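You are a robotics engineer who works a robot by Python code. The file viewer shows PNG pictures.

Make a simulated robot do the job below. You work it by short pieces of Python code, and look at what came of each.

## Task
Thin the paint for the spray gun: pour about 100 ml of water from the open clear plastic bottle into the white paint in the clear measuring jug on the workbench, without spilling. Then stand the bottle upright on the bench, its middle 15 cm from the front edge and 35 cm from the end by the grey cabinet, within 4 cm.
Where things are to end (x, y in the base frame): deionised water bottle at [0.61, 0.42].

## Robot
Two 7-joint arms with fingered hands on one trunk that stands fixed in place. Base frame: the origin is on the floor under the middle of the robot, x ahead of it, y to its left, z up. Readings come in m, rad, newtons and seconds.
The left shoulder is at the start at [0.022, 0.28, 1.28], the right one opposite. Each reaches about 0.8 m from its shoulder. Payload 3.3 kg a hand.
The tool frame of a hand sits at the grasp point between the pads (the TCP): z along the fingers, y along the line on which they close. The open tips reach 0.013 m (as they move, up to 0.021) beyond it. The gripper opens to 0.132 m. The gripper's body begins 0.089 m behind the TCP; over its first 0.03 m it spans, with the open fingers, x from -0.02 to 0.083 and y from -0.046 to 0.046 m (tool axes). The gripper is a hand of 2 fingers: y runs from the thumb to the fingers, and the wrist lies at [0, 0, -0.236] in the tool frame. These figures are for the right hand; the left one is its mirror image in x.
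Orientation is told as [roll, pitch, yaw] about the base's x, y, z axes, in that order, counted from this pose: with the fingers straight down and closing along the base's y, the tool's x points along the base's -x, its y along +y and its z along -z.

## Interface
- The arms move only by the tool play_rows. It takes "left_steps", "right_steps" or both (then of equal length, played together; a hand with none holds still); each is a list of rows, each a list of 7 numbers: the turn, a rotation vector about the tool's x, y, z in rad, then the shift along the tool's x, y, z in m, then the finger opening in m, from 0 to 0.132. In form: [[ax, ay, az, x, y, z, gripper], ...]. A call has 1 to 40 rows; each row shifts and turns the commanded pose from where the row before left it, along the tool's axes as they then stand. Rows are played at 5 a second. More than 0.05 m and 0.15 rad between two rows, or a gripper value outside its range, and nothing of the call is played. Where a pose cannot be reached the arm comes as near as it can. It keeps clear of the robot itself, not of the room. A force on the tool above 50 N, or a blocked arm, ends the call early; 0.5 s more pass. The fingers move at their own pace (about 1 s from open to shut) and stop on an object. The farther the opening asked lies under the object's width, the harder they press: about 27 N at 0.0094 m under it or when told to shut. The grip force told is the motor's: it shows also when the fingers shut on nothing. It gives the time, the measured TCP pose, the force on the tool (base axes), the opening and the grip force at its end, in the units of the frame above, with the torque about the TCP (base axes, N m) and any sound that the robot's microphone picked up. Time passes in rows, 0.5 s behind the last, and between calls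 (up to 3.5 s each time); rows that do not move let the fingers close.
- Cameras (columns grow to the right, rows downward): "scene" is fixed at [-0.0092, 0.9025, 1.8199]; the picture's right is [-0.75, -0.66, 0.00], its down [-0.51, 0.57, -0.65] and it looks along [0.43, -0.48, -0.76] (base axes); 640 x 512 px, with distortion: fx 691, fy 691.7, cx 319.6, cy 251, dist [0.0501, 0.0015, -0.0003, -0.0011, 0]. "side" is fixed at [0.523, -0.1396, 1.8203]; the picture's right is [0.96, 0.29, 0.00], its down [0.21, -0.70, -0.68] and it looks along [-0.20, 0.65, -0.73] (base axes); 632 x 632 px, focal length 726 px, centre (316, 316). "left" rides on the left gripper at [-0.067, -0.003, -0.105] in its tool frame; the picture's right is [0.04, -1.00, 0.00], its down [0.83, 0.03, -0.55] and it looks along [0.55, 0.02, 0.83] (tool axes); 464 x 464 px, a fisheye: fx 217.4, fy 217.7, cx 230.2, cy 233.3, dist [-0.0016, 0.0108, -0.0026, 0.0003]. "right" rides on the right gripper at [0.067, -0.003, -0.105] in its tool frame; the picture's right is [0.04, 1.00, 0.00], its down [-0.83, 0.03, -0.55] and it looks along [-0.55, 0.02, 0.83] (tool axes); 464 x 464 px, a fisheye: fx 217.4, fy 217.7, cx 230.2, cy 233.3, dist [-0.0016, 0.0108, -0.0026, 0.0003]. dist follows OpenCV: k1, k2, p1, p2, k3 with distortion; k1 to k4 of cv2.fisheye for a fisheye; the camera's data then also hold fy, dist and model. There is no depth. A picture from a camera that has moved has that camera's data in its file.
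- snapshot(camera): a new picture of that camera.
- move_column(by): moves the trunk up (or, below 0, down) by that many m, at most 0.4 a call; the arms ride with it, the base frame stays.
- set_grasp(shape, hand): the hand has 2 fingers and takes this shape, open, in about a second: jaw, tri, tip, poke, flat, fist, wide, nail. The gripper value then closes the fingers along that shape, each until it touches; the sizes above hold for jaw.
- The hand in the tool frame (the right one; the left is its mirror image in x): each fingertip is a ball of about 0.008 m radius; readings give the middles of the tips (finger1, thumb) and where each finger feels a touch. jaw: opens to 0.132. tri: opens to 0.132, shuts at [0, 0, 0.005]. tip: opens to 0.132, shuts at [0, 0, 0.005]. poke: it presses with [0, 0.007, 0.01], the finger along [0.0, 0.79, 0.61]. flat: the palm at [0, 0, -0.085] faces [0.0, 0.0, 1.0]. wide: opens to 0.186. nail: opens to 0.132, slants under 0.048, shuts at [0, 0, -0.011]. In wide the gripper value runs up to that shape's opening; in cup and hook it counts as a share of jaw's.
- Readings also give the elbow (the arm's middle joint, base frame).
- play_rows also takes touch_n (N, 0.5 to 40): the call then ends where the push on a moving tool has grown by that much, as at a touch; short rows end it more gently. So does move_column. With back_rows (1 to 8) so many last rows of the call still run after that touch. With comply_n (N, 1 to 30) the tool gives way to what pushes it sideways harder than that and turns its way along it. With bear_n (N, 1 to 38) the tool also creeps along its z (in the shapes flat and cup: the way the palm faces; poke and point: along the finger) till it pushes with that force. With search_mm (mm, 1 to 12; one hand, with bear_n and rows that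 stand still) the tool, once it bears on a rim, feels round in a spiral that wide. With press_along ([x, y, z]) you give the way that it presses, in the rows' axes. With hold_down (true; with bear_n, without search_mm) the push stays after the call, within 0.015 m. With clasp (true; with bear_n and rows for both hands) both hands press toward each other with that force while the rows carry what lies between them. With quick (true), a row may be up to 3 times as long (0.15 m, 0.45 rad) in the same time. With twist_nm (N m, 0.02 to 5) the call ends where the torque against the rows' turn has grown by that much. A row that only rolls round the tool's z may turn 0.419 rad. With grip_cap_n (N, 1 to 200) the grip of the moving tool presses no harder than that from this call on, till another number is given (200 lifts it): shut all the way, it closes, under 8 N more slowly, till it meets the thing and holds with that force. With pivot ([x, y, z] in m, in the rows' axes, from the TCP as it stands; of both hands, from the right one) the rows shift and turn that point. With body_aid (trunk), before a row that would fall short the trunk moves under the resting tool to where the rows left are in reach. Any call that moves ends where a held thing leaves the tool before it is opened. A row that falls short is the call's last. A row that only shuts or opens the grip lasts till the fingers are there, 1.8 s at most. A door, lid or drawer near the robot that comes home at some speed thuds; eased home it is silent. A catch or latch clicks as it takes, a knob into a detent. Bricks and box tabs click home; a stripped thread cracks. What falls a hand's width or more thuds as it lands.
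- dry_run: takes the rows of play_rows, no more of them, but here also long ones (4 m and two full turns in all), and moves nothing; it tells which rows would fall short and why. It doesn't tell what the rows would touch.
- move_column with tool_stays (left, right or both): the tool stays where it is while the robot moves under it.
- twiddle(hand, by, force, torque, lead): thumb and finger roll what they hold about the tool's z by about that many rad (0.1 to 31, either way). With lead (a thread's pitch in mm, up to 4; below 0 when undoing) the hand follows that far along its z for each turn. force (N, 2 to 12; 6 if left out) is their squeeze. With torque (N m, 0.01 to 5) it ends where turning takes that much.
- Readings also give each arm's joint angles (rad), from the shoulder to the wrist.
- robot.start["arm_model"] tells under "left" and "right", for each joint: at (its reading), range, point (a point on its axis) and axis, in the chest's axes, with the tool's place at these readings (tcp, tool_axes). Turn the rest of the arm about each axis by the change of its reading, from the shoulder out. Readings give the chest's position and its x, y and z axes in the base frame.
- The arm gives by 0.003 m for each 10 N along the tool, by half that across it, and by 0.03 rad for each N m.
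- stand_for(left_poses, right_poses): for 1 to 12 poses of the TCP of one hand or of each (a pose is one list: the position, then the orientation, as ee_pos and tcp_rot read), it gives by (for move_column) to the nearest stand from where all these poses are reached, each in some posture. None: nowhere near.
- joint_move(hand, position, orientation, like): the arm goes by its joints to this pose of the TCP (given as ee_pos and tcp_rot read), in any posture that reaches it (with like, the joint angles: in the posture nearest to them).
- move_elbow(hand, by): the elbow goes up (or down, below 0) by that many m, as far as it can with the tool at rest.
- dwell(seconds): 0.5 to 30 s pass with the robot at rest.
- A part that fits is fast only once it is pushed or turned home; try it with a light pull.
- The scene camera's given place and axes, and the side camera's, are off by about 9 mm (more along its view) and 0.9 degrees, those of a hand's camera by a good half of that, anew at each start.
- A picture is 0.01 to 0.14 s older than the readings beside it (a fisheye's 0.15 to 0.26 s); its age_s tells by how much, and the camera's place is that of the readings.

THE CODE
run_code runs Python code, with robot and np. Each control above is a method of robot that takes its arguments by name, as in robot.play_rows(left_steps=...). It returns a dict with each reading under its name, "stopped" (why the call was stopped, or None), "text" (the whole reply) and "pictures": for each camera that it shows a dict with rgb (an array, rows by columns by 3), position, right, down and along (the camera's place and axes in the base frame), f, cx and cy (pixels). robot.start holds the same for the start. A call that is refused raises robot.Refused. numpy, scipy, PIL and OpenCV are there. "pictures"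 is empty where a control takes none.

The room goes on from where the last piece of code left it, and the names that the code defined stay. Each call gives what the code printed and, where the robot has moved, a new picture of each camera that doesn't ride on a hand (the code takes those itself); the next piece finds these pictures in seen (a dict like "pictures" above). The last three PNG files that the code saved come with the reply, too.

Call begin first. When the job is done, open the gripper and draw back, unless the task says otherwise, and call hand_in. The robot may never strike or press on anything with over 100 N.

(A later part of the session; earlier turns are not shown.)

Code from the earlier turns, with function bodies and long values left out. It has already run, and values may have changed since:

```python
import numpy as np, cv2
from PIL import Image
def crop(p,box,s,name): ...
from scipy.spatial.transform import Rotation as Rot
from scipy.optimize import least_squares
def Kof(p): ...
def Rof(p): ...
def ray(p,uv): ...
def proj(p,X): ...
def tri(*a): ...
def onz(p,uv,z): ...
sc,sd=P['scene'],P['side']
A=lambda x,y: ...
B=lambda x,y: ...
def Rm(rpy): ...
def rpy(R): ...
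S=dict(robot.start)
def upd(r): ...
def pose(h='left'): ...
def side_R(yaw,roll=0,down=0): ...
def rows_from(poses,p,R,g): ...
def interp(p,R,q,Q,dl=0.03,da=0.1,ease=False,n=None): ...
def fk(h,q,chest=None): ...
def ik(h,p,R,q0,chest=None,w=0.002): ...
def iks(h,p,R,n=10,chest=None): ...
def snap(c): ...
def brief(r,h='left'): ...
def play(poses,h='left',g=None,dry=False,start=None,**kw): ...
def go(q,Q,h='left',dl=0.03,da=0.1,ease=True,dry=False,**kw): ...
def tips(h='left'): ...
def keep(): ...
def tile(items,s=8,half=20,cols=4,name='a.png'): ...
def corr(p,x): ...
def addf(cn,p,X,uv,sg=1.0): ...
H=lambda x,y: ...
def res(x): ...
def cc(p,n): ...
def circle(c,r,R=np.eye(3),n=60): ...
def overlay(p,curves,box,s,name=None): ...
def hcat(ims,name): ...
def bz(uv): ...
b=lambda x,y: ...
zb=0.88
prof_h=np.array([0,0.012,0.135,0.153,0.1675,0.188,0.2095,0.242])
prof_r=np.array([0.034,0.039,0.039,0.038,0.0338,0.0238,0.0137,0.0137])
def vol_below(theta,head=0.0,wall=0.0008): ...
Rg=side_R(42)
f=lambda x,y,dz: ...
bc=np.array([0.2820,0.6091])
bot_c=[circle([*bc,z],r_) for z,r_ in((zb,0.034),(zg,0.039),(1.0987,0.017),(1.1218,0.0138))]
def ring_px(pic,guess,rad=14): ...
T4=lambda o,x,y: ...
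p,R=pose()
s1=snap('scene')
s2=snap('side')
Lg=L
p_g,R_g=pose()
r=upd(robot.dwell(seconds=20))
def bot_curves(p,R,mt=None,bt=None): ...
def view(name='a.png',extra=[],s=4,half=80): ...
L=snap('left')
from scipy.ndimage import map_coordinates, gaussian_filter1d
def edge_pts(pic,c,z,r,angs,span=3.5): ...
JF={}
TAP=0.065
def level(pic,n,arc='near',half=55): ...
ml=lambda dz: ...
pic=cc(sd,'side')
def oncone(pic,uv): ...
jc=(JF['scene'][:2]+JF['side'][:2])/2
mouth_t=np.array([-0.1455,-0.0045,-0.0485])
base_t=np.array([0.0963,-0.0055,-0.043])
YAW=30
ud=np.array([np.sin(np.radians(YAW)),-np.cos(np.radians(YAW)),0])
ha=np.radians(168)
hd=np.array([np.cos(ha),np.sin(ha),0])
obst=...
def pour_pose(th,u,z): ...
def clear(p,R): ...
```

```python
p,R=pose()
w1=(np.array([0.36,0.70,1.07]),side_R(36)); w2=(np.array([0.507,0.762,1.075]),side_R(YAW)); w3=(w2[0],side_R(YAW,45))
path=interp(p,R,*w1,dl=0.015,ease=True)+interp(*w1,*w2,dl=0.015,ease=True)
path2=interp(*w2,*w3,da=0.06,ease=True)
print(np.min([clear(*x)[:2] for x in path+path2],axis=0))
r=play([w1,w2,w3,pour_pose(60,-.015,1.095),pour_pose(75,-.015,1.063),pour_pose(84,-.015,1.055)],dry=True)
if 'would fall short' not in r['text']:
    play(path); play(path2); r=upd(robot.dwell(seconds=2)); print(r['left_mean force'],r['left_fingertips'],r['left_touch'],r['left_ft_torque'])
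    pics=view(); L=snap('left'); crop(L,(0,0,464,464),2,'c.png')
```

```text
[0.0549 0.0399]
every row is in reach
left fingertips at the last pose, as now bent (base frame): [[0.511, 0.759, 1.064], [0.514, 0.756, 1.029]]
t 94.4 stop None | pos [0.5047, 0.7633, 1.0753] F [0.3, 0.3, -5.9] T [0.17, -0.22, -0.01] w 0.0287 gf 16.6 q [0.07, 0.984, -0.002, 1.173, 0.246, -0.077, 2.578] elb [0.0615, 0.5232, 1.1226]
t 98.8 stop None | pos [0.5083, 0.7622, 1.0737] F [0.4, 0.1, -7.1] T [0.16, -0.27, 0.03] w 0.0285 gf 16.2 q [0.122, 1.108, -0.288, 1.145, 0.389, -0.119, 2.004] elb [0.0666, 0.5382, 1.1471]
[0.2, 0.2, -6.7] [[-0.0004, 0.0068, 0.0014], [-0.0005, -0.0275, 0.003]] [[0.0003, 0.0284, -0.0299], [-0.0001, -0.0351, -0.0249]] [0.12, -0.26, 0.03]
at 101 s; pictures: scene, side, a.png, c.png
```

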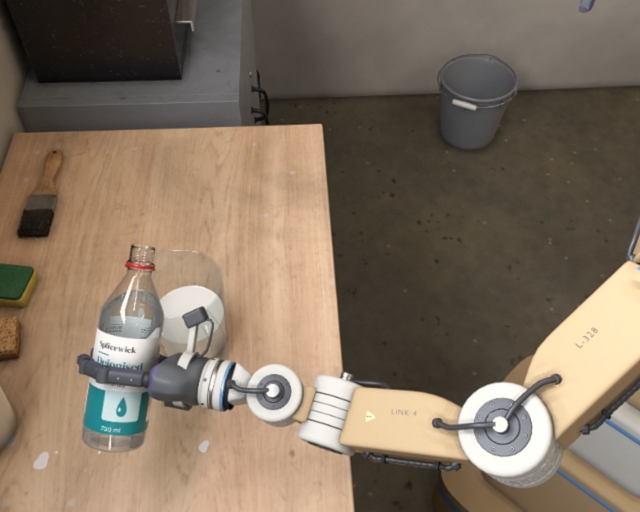

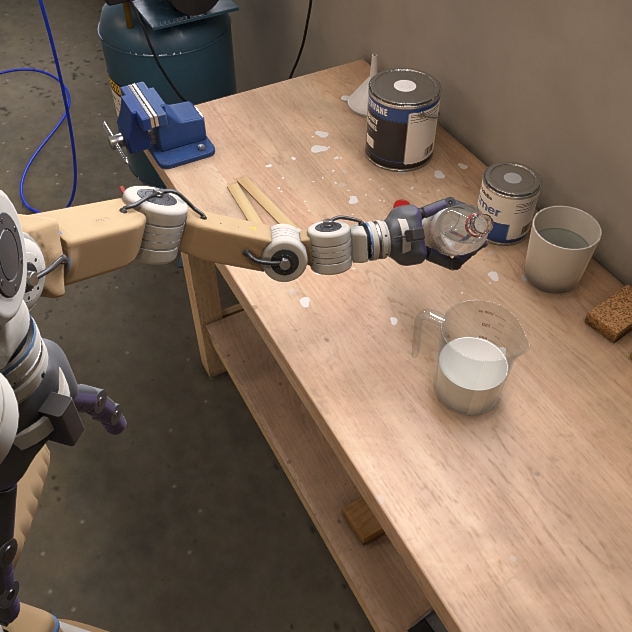

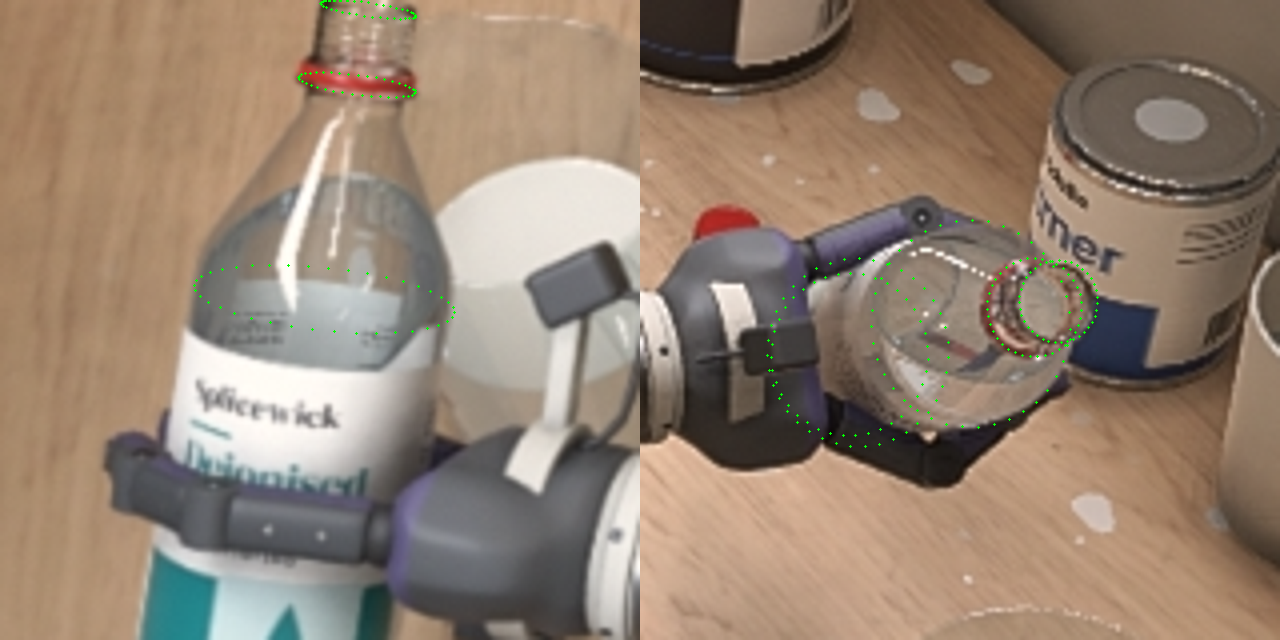

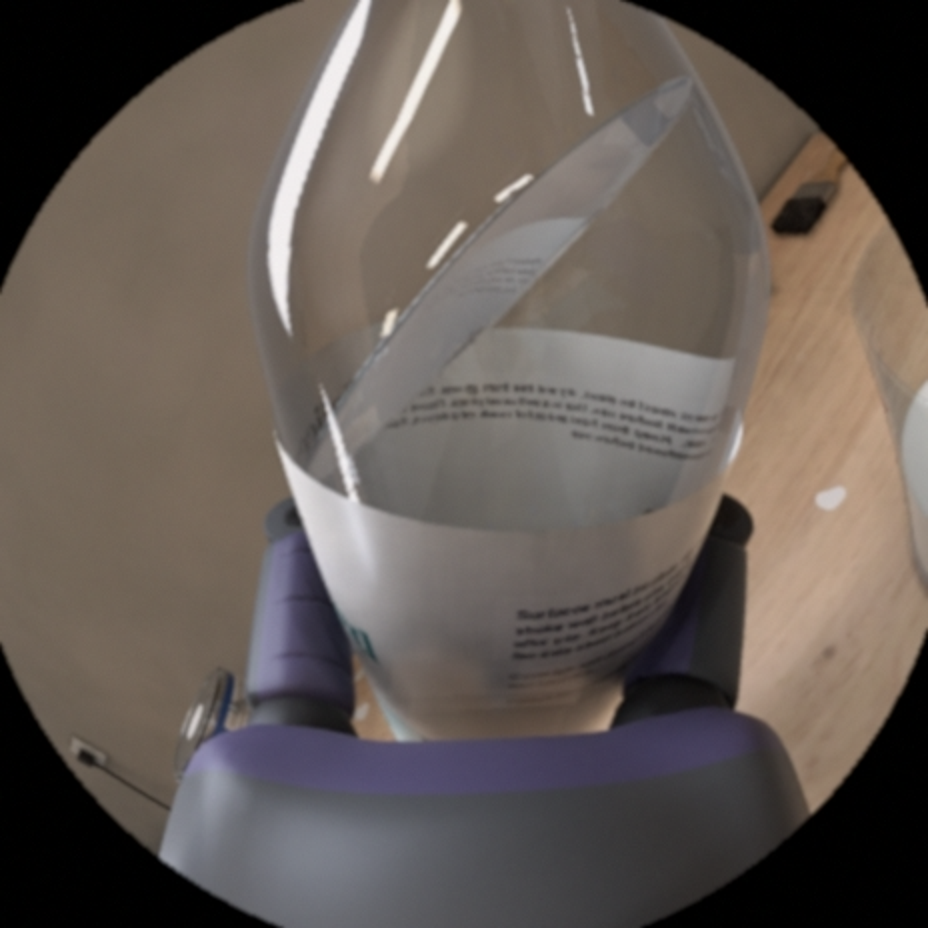

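```python
U=-0.014
def zl(th): return float(np.interp(th,[45,55,60,65,70,75,80,86],[1.15,1.108,1.093,1.080,1.071,1.064,1.058,1.053]))
PP=lambda th:pour_pose(th,U,zl(th))
p,R=pose()
path=interp(p,R,*PP(56),dl=0.008,da=0.03,ease=True)+[PP(t) for t in np.linspace(56,66,9)[1:]]
print(np.min([clear(*x)[:2] for x in path],axis=0))
play(path); CUR=66; CMD=PP(66)
La=snap('left'); r=upd(robot.dwell(seconds=8)); print(r['left_mean force'],r['left_fingertips'])
def tilt():
    p,R=pose(); ax=R@(mouth_t-base_t); return np.degrees(np.arccos(ax[2]/np.linalg.norm(ax)))
def view2(name='a.png'):
    p,R=pose(); cs=bot_curves(p,R)[3:]; lip=p+R@(mouth_t+[0,-0.0137,0]); cs+= [np.array([lip-[0,0,t] for t in np.linspace(0,lip[2]-0.9464,12)])]
    a_,b_=cc(snap('scene'),'scene'),cc(snap('side'),'side')
    hcat([overlay(a_,cs,(100,240,240,400),4),overlay(b_,cs,(400,240,550,420),4)],name)
    print('tilt',round(tilt(),2),'lip',lip,'ml',[round(float(ml(level(p_,n,arc))),1) for p_,n in((a_,'scene'),(b_,'side')) for arc in('near','far')]); return a_,b_
view2(); L=snap('left'); hcat([Image.fromarray(La['rgb']),Image.fromarray(L['rgb'])],'c.png')
```

```text
[0.014 0.02 ]
t 104.6 stop None | pos [0.5114, 0.7506, 1.0363] F [0.5, -0.3, -6.6] T [0.11, -0.28, 0.0] w 0.0285 gf 16.4 q [0.213, 1.033, -0.45, 1.028, 0.492, -0.066, 1.641] elb [0.0802, 0.5241, 1.1294]
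[0.04, 0.07, -6.88] [[-0.0004, 0.0068, 0.0014], [-0.0005, -0.0275, 0.003]]
tilt 66.0 lip [0.5389 0.6043 1.0779] ml [2.9, 1.4, -0.8, 1.3]
at 113 s; pictures: scene, side, a.png, c.png
```

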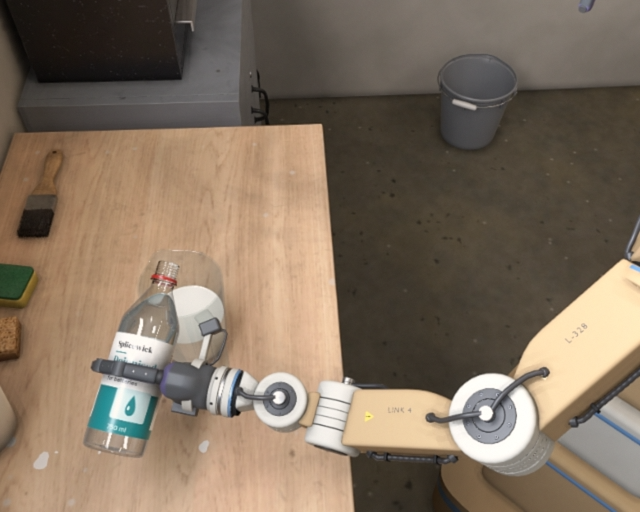

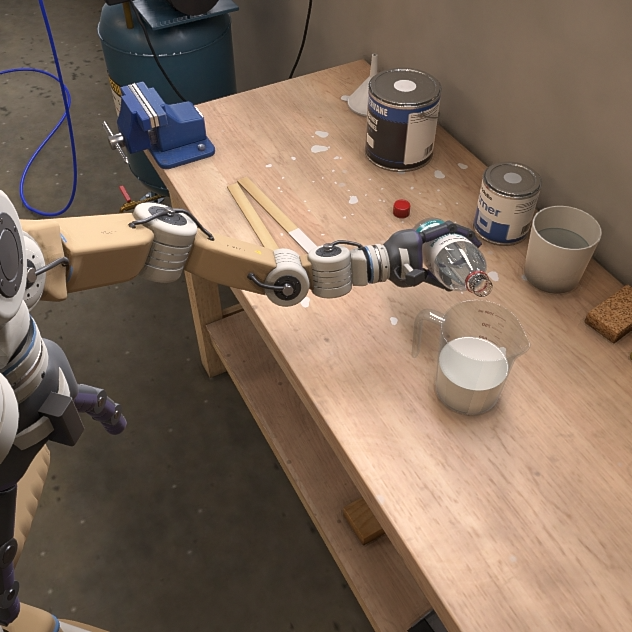

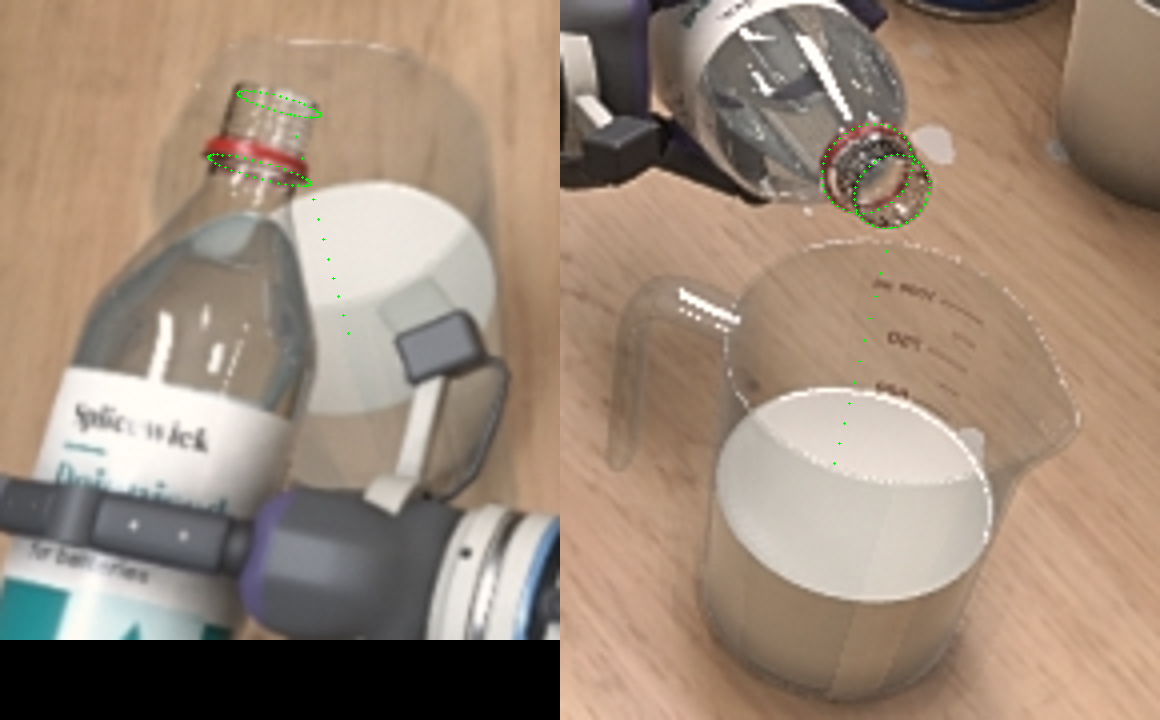

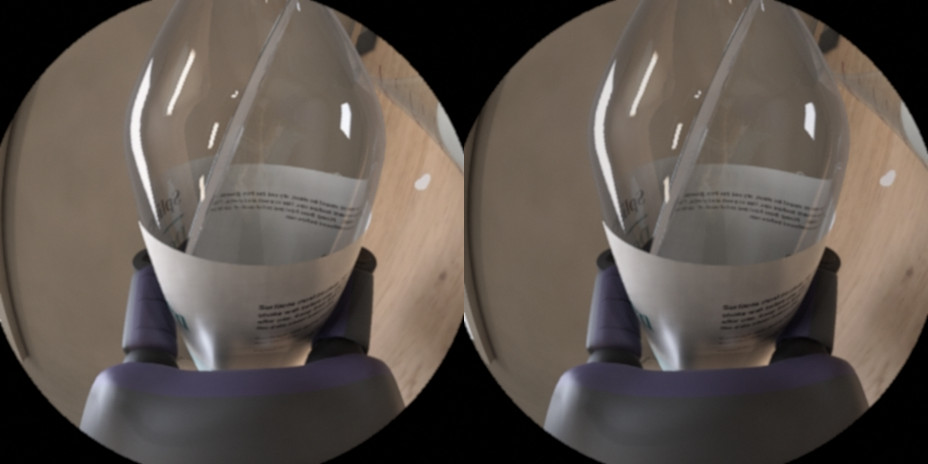

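```python
r=upd(robot.dwell(seconds=25)); print('W',r['left_mean force']); W1=r['left_mean force']
def tilt_to(th,step=1.0,hold=0):
    global CUR,CMD
    n=max(1,int(np.ceil(abs(th-CUR)/step-1e-6))); ps=[PP(t) for t in np.linspace(CUR,th,n+1)[1:]]; ps+=[ps[-1]]*hold
    r=upd(robot.play_rows(left_steps=rows_from(ps,*CMD,0.0))); CUR=th; CMD=ps[-1]
    if r['stopped']: print('STOP',r['text'])
    return r
def gauge():
    r=robot.snapshot(camera='side'); pic=cc(r['pictures']['side'],'side'); return ml(level(pic,'side','near'))+0.7,pic,r.get('clock')
tilt_to(73,0.8)
log=[];frames=[]
for i in range(30):
    v,pic,t=gauge(); t=S['clock']; log.append((t,CUR,tilt(),v)); frames.append(pic)
    rate=(v-log[-2][3])/(t-log[-2][0]) if i else 0
    print('t %.1f cmd %.1f tilt %.2f ml %.1f rate %.1f'%(t,CUR,tilt(),v,rate),S['left_force'])
    if v+1.2*max(rate,0)>55 or S['stopped'] or CUR>=82: break
    tilt_to(CUR+(0.7 if rate<3 else 0.4 if rate<8 else 0.0))
tilt_to(70,2.5)
r=upd(robot.dwell(seconds=2))
view2()
hcat([Image.fromarray(f['rgb']).crop((420,250,540,420)).resize((300,425),Image.BICUBIC) for f in frames[-5:]],'b.png')
```

```text
W [-0.02, -0.03, -6.7]
t 139.6 cmd 73.0 tilt 72.99 ml 0.2 rate 0.0 [0.1, 0.5, -6.2]
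t 140.7 cmd 73.7 tilt 73.78 ml 0.1 rate -0.0 [0.3, 0.5, -7.4]
t 141.5 cmd 74.4 tilt 74.70 ml 0.3 rate 0.2 [-0.1, 0.9, -6.9]
t 142.5 cmd 75.1 tilt 75.28 ml -0.0 rate -0.3 [0.2, 0.1, -7.4]
t 143.2 cmd 75.8 tilt 75.84 ml -0.1 rate -0.1 [0.3, -0.8, -6.8]
t 144.1 cmd 76.5 tilt 76.59 ml 0.1 rate 0.2 [0.0, -0.1, -5.9]
t 144.8 cmd 77.2 tilt 77.45 ml 0.2 rate 0.2 [-0.4, -0.7, -6.1]
t 145.4 cmd 77.9 tilt 77.79 ml 19.4 rate 31.9 [1.2, -0.4, -6.3]
tilt 70.12 lip [0.5415 0.603  1.0716] ml [7.5, 6.2, 6.0, 5.0]
at 149 s; pictures: scene, side, a.png, b.png
```

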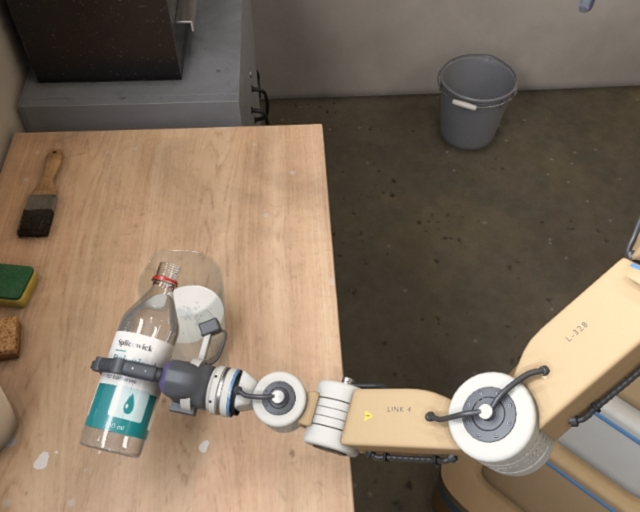

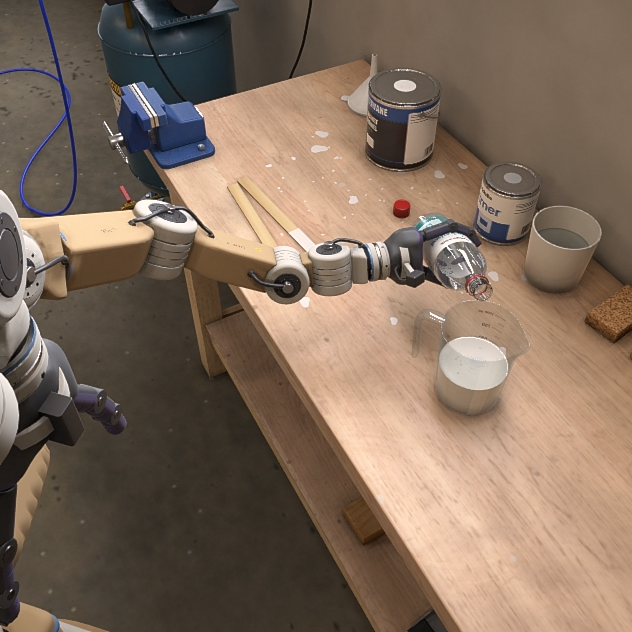

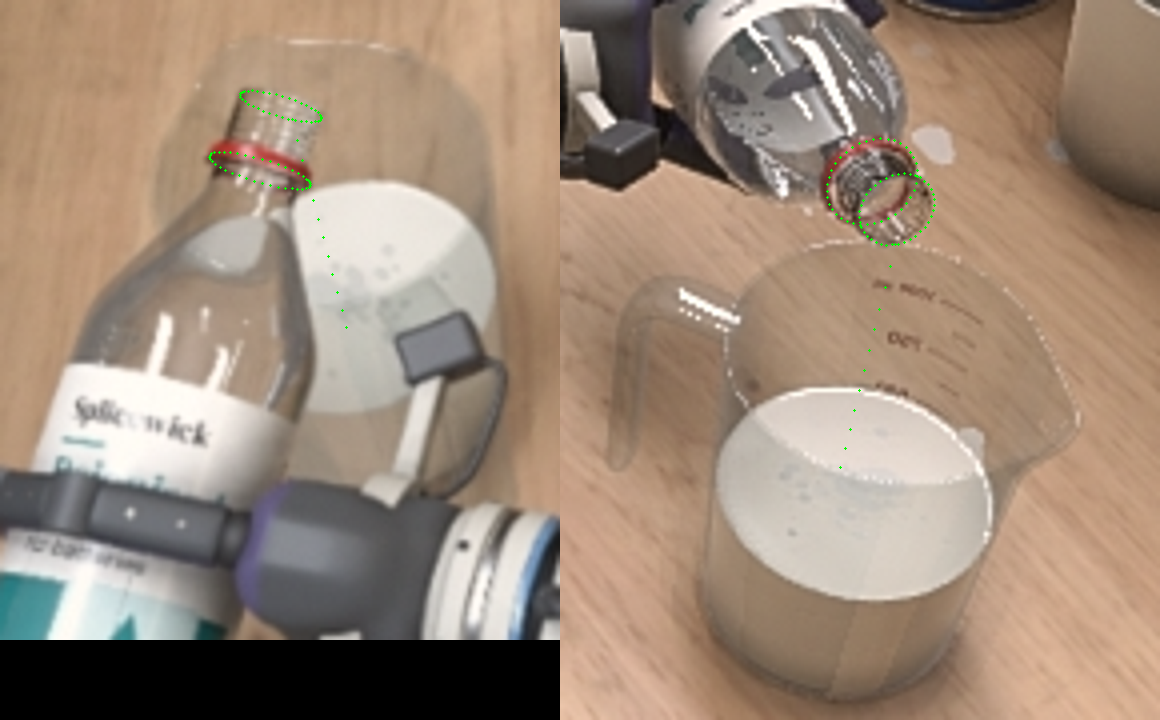

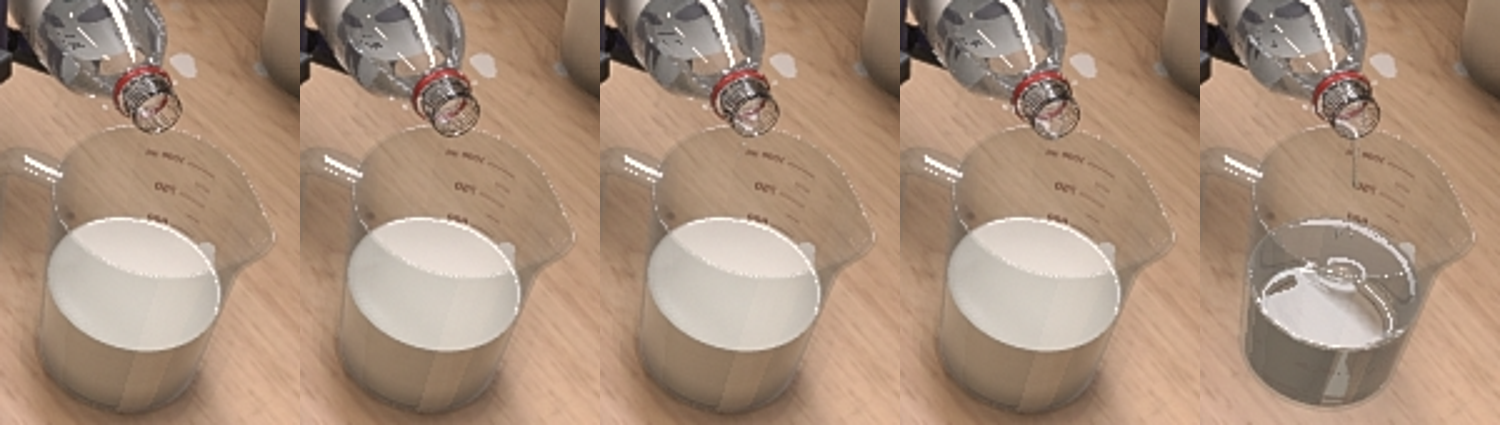

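```python
def pulse(th,hold_rows,back=72):
    global CUR,CMD
    up=list(np.linspace(CUR,th-3,max(2,int(np.ceil((th-3-CUR)/1.2))+1))[1:])+[th-2.2,th-1.4,th-.7,th]
    ts=up+[th]*hold_rows; ps=[PP(t) for t in ts]
    r=upd(robot.play_rows(left_steps=rows_from(ps,*CMD,0.0))); CUR=th; CMD=ps[-1]; t1=S['clock']; ti=tilt()
    if r['stopped']: print('STOP',r['text'])
    pic=snap('side'); tilt_to(back,2.5); print('peak tilt %.2f'%ti,t1,S['clock'])
    upd(robot.dwell(seconds=3)); return pic
f=pulse(79.3,8)
view2(); crop(f,(400,240,550,420),4,'b.png')
r=upd(robot.dwell(seconds=15)); print('W',r['left_mean force'])
```

```text
peak tilt 79.51 152.7 153.8
tilt 72.3 lip [0.5418 0.6019 1.069 ] ml [32.6, 32.2, 31.9, 33.4]
W [0.01, 0.01, -6.42]
at 172 s; pictures: scene, side, a.png, b.png
```

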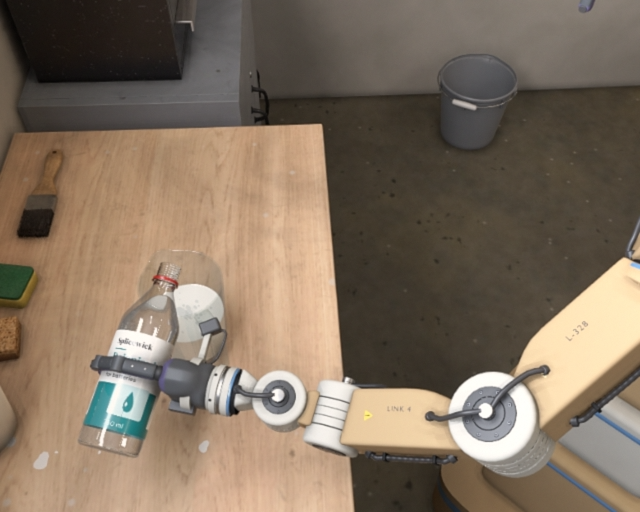

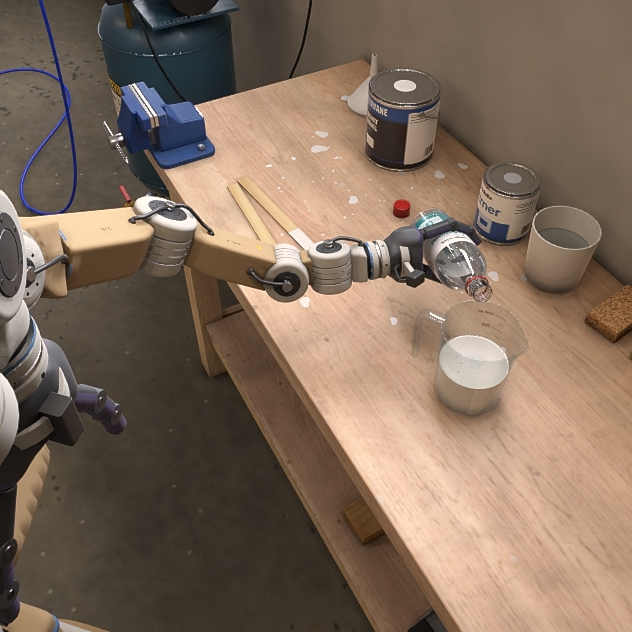

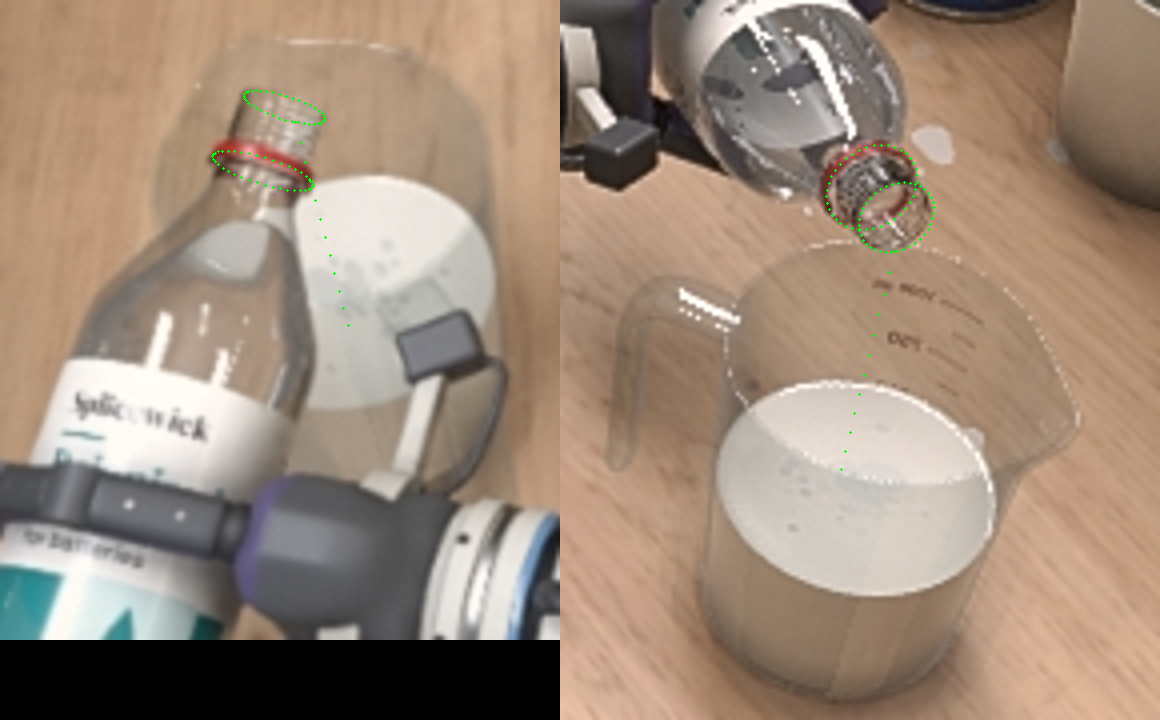

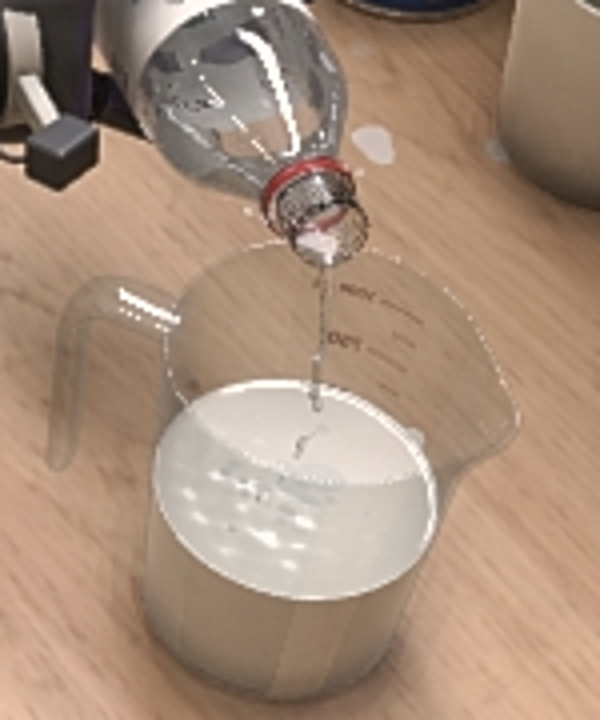

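```python
f=pulse(80.5,12)
view2(); crop(f,(400,240,550,420),4,'b.png')
r=upd(robot.dwell(seconds=12)); print('W',r['left_mean force'])
```

```text
peak tilt 80.43 176.1 177.5
tilt 72.01 lip [0.5426 0.6043 1.0687] ml [67.9, 67.7, 65.9, 67.4]
W [0.03, 0.05, -6.06]
at 193 s; pictures: scene, side, a.png, b.png
```

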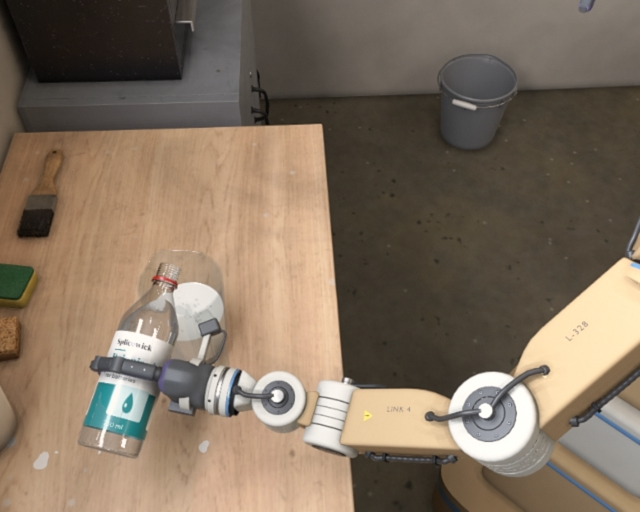

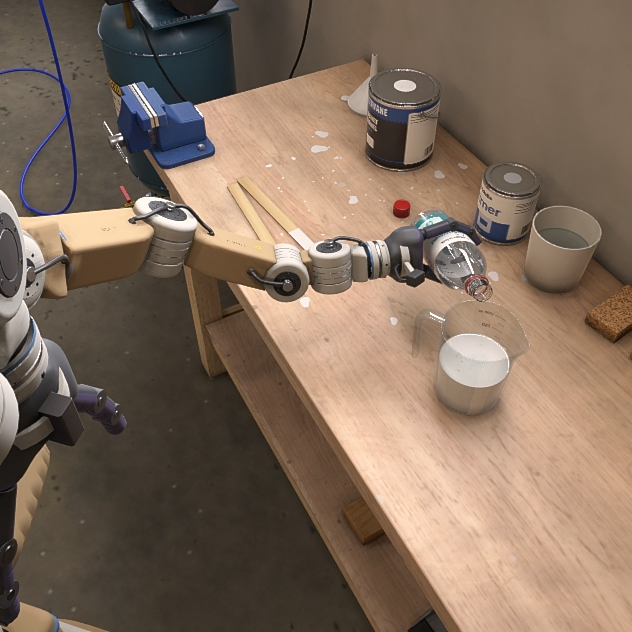

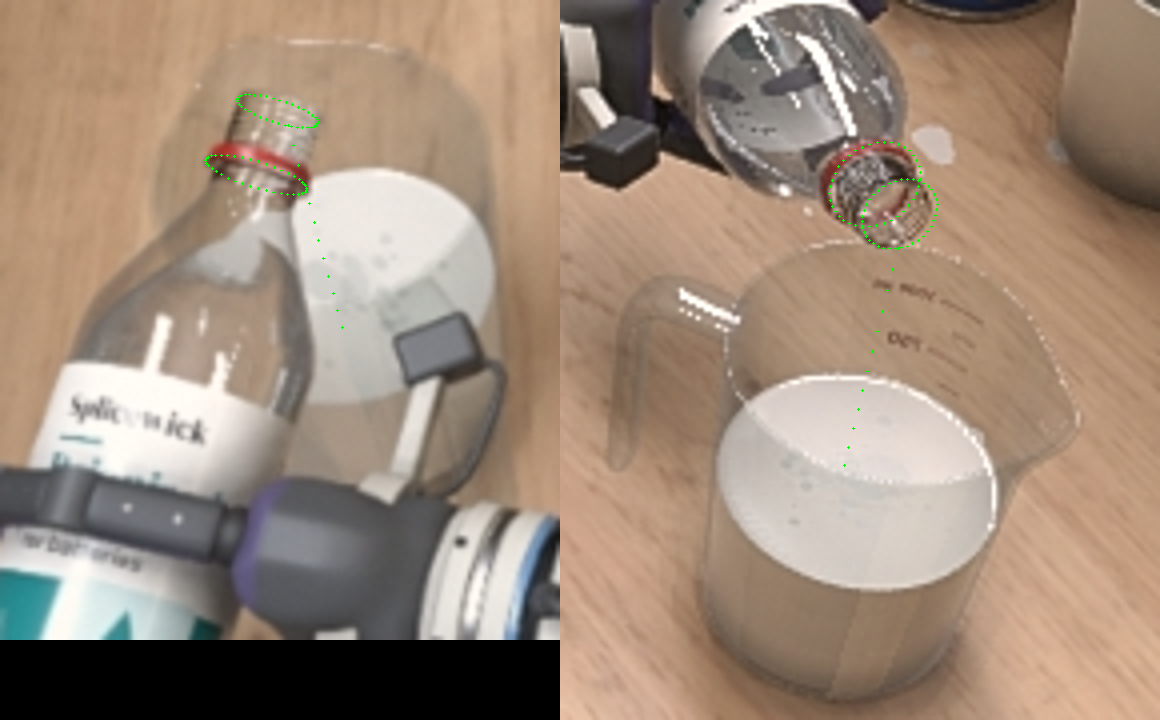

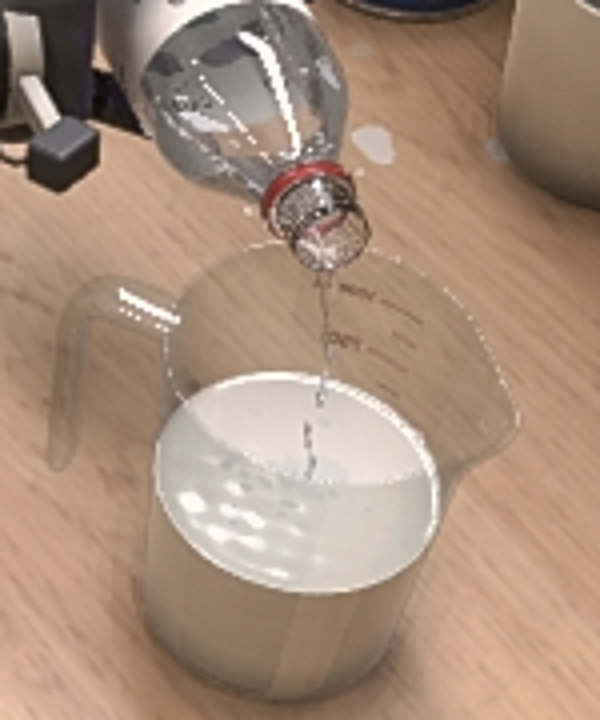

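```python
f=pulse(81.55,11)
view2(); crop(f,(400,240,550,420),4,'b.png')
r=upd(robot.dwell(seconds=20)); print('W',r['left_mean force'])
```

```text
peak tilt 81.63 196.8 198.4
tilt 72.23 lip [0.5409 0.6047 1.0691] ml [98.1, 102.4, 99.8, 101.7]
W [0.08, 0.03, -5.66]
at 221 s; pictures: scene, side, a.png, b.png
```

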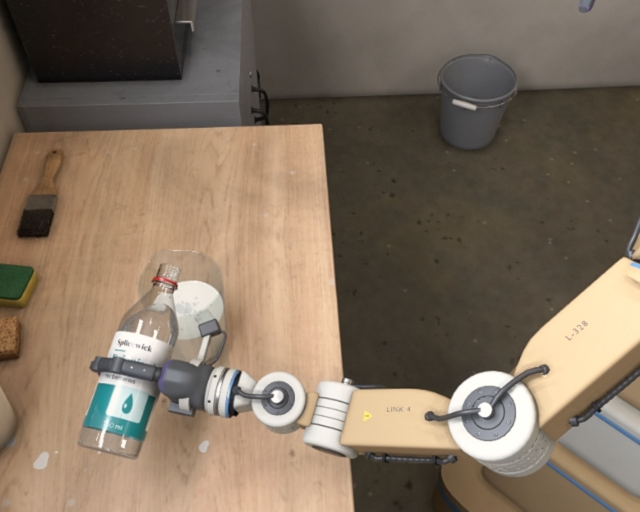

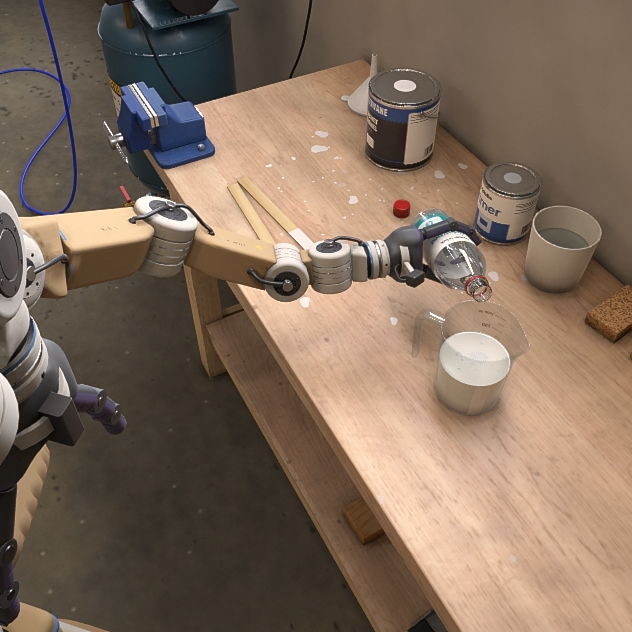

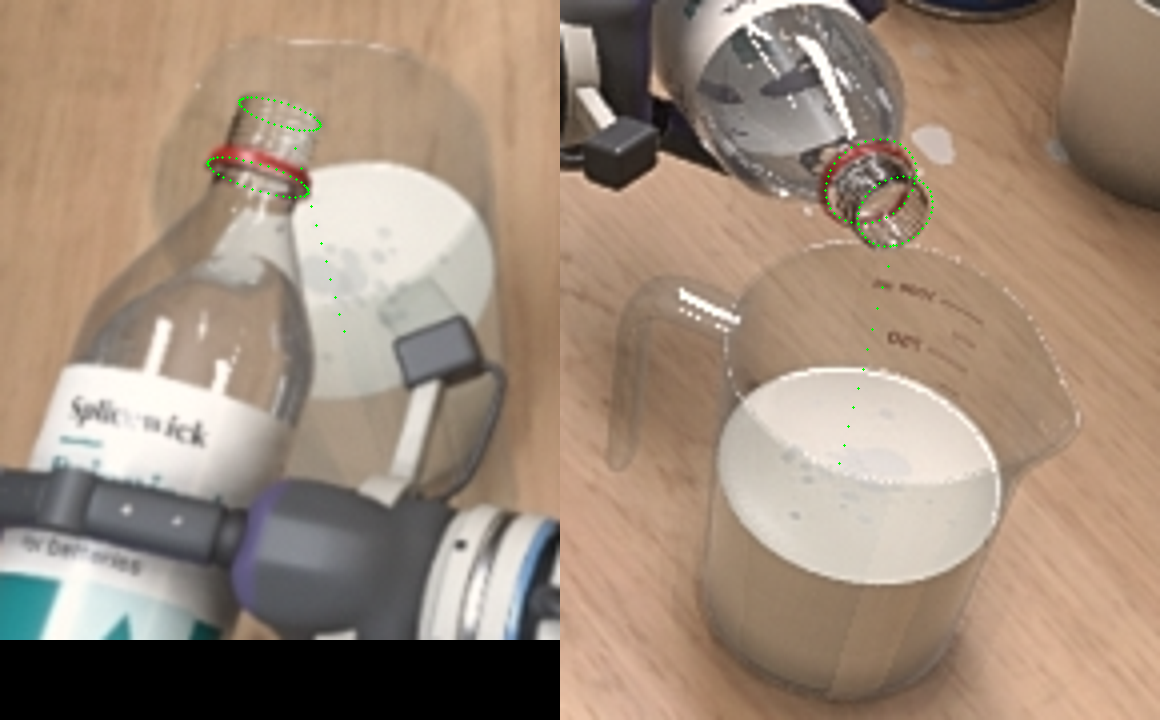

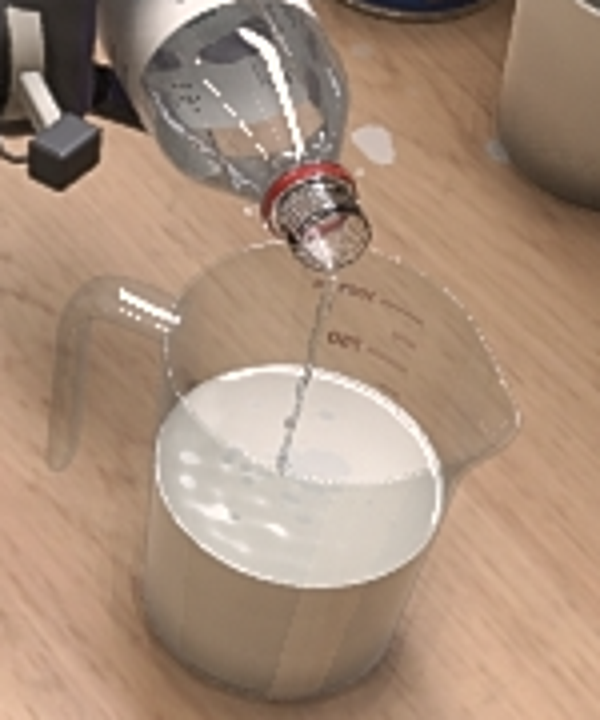

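```python
scc=cc(sc,'scene'); cor=onz(scc,(322,124),zb); e=onz(scc,(354,511),zb)-cor; e/=np.linalg.norm(e); nrm=np.array([e[1],-e[0],0]); print('spot from the bench edges',cor+0.35*e+0.15*nrm)
tilt_to(56,1.5)
path=interp(*CMD,*w3,dl=0.01,da=0.04,ease=True)+interp(*w3,w2[0]+[0,0,0.03],side_R(YAW),da=0.07,ease=True)
print(np.min([clear(*x)[:2] for x in path],axis=0))
play(path,start=CMD)
tgt=np.array([0.61,0.42]); Rp=side_R(25)
# hand orientation that makes the bottle's axis vertical
ax=(mouth_t-base_t)/np.linalg.norm(mouth_t-base_t); Rfix=Rot.align_vectors([[-1.,0,0]],[ax])[0].as_matrix(); Rp=Rp@Rfix; print(Rp@ax)
pp=np.r_[tgt,zb]-Rp@base_t; print(pp)
W=[pose(),(np.array([0.41,0.68,1.15]),side_R(30)),(np.array([0.47,0.47,1.15]),side_R(25)),(np.r_[pp[:2],1.13],Rp),(pp+[0,0,0.025],Rp)]
path=[]
for a_,b_ in zip(W,W[1:]): path+=interp(*a_,*b_,dl=0.018,ease=True)
print(np.min([clear(*x)[:2] for x in path],axis=0),len(path))
r=play(W[1:]+[(pp,Rp)],dry=True)
if 'would fall short' not in r['text']:
    play(path); r=upd(robot.dwell(seconds=3)); print(r['left_mean force']); pics=view(half=100,s=3.2)
```

```text
spot from the bench edges [0.6038 0.4259 0.88  ]
[0.0199 0.0199]
t 229.1 stop None | pos [0.5074, 0.7626, 1.1067] F [0.1, -0.4, -5.7] T [0.13, -0.19, 0.03] w 0.0288 gf 15.7 q [0.026, 1.059, 0.035, 1.26, 0.209, -0.148, 2.621] elb [0.0542, 0.5369, 1.1428]
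[0. 0. 1.]
[0.6488 0.4437 0.9753]
code22:52: RuntimeWarning: invalid value encountered in sqrt
  return db,min(box([-.085,-.02,-.135],[0,.02,-.095]),box([-.025,-.062,-.2],[.025,.062,.013])),(p+R@base_t)[2]-0.039*np.sqrt(1-R[2,0]**2)-zb
[0.0393 0.0555] 58
every row is in reach
left fingertips at the last pose, as now bent (base frame): [[0.647, 0.446, 0.977], [0.664, 0.418, 0.977]]
t 242.1 stop None | pos [0.648, 0.4405, 1.0012] F [0.2, 0.4, -5.9] T [0.11, -0.2, -0.01] w 0.0284 gf 16.1 q [0.459, 0.223, -0.302, 1.14, 0.59, -0.171, 1.862] elb [0.1701, 0.3344, 1.0377]
[0.04, -0.18, -5.59]
at 245 s; pictures: scene, side, a.png
```

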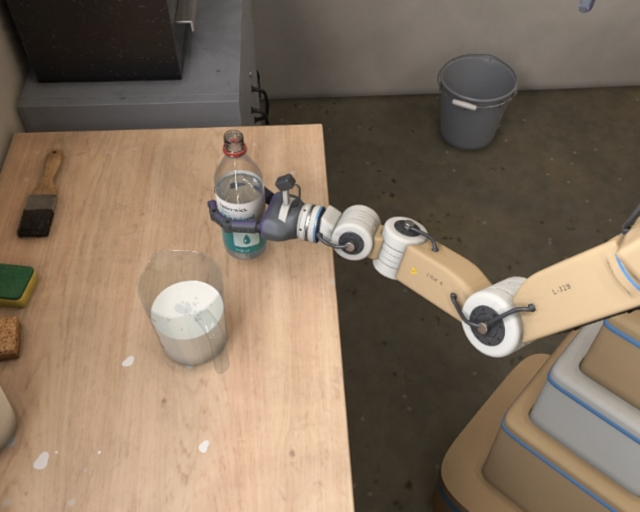

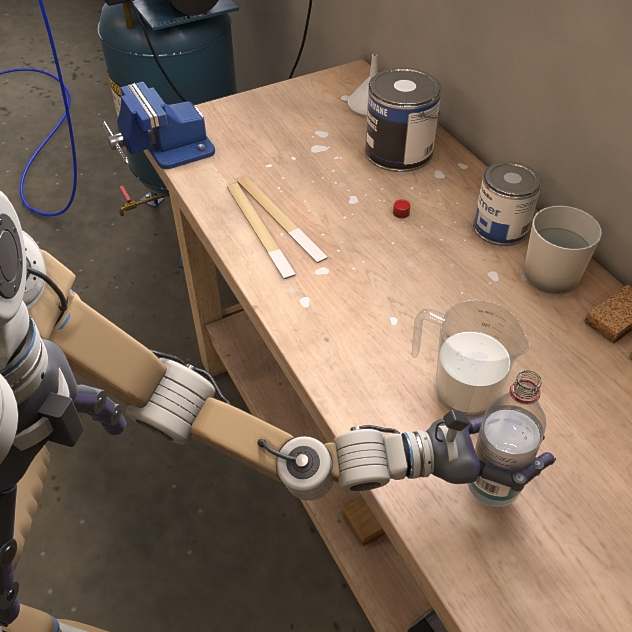

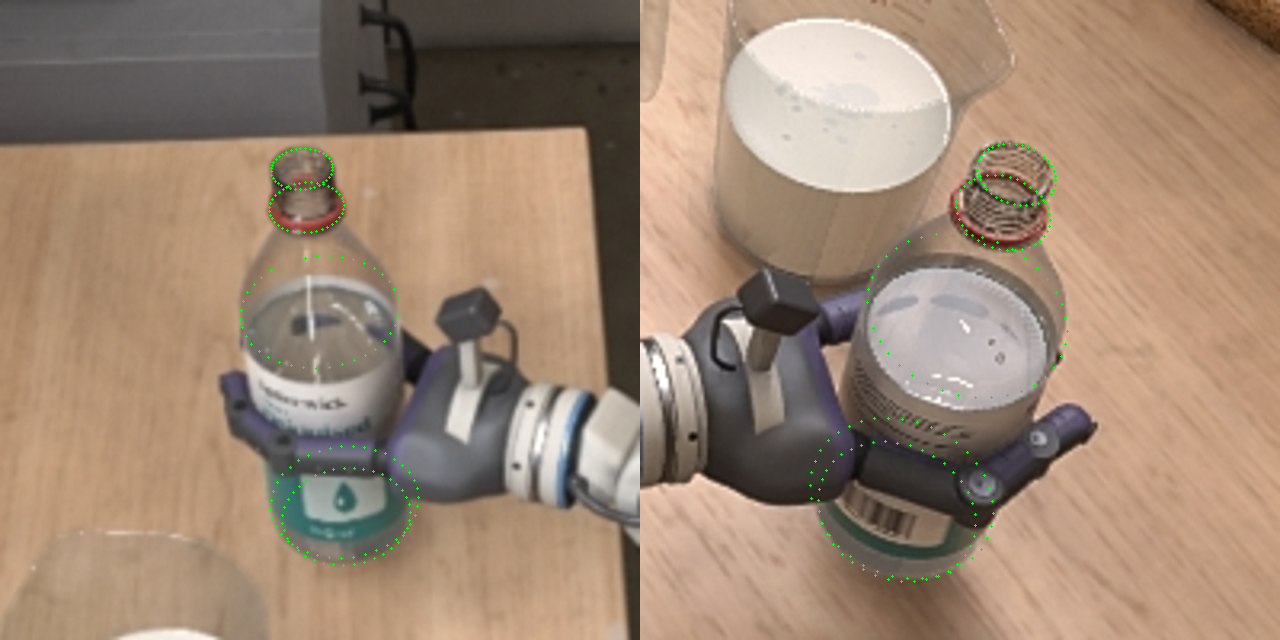

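```python
go(pp+[0,0.001,0.009],Rp,dl=0.006)
p,R=pose()
r=play(interp(p,R,p+[0,0,-0.016],R,dl=0.0008),touch_n=4)
r=upd(robot.dwell(seconds=2)); print(r['left_mean force'],r['left_ee_pos'],r['left_ft_torque'])
```

```text
t 246.5 stop None | pos [0.6492, 0.4456, 0.9836] F [-0.1, 0.2, -5.6] T [0.18, -0.27, 0.0] w 0.0284 gf 15.9 q [0.471, 0.213, -0.29, 1.051, 0.576, -0.101, 1.894] elb [0.1741, 0.3342, 1.0362]
STOPPED clock: 250.2
left_ee_pos: [0.6495, 0.4456, 0.9766]
left_tcp_rot: [0.071, -1.541, 0.367]
left_force: [0.8, -0.5, -3.7]
left_ft_torque: [0.07, -0.11, 0.02]
left_gripper_width: 0.0284
left_grasp_force: 16.2
left_shape: jaw
left_fingertips: [[-0.0002, 0.0042, -0.0004], [-0.0001, -0.0279, 0.003]]
left_touch: [[0.0001, 0.0248, -0.0289], [0.0004, -0.034, -0.0247]]
left_joint angles: [0.482, 0.201, -0.283, 1.004, 0.572, -0.07, 1.902]
left_elbow: [0.1756, 0.331, 1.0355]
right_ee_pos: [0.2822, 0.0394, 1.3518]
right_tcp_rot: [-0.001, 0.003, 0.0]
right_force: [-0.6, -0.1, -0.4]
right_ft_torque: [0.03, -0.01, 0.01]
right_gripper_width: 0.1322
right_grasp_force: 0.1
right_shape: jaw
right_fingertips: [[-0.0003, 0.0748, 0.005], [0.0008, -0.0739, 0.0049]]
right_joint angles: [2.599, -0.309, -2.18, 0.812, 0.991, 1.916, -2.784]
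right_elbow: [0.1769, -0.1696, 1.5007]
left joints allow a turn about the tool's z of: [6.283, -2.094]
trunk travel left (down, up): [-0.562, 0.199]
chest position: [0.0075, 0.0023, 1.2807]
chest axes: [[0.9999, 0.0, -0.0128], [0.0, 1.0, -0.0018], [0.0128, 0.0018, 0.9999]]
stopped in row 16 (left hand): the force on the tool changed by as much as was asked; the commanded pose now lies on the row's line, as far along as the tool got
t 250.2 stop stopped in row 16 (left hand): the force on the tool changed by as much as was asked; the commanded pose now lies on the row's line, as far along as the tool got | pos [0.6495, 0.4456, 0.9766] F [0.8, -0.5, -3.7] T [0.07, -0.11, 0.02] w 0.0284 gf 16.2 q [0.482, 0.201, -0.283, 1.004, 0.572, -0.07, 1.902] elb [0.1756, 0.331, 1.0355]
[0.55, 0.03, -3.79] [0.6493, 0.4452, 0.9754] [0.08, -0.12, -0.02]
at 252 s; pictures: scene, side
```

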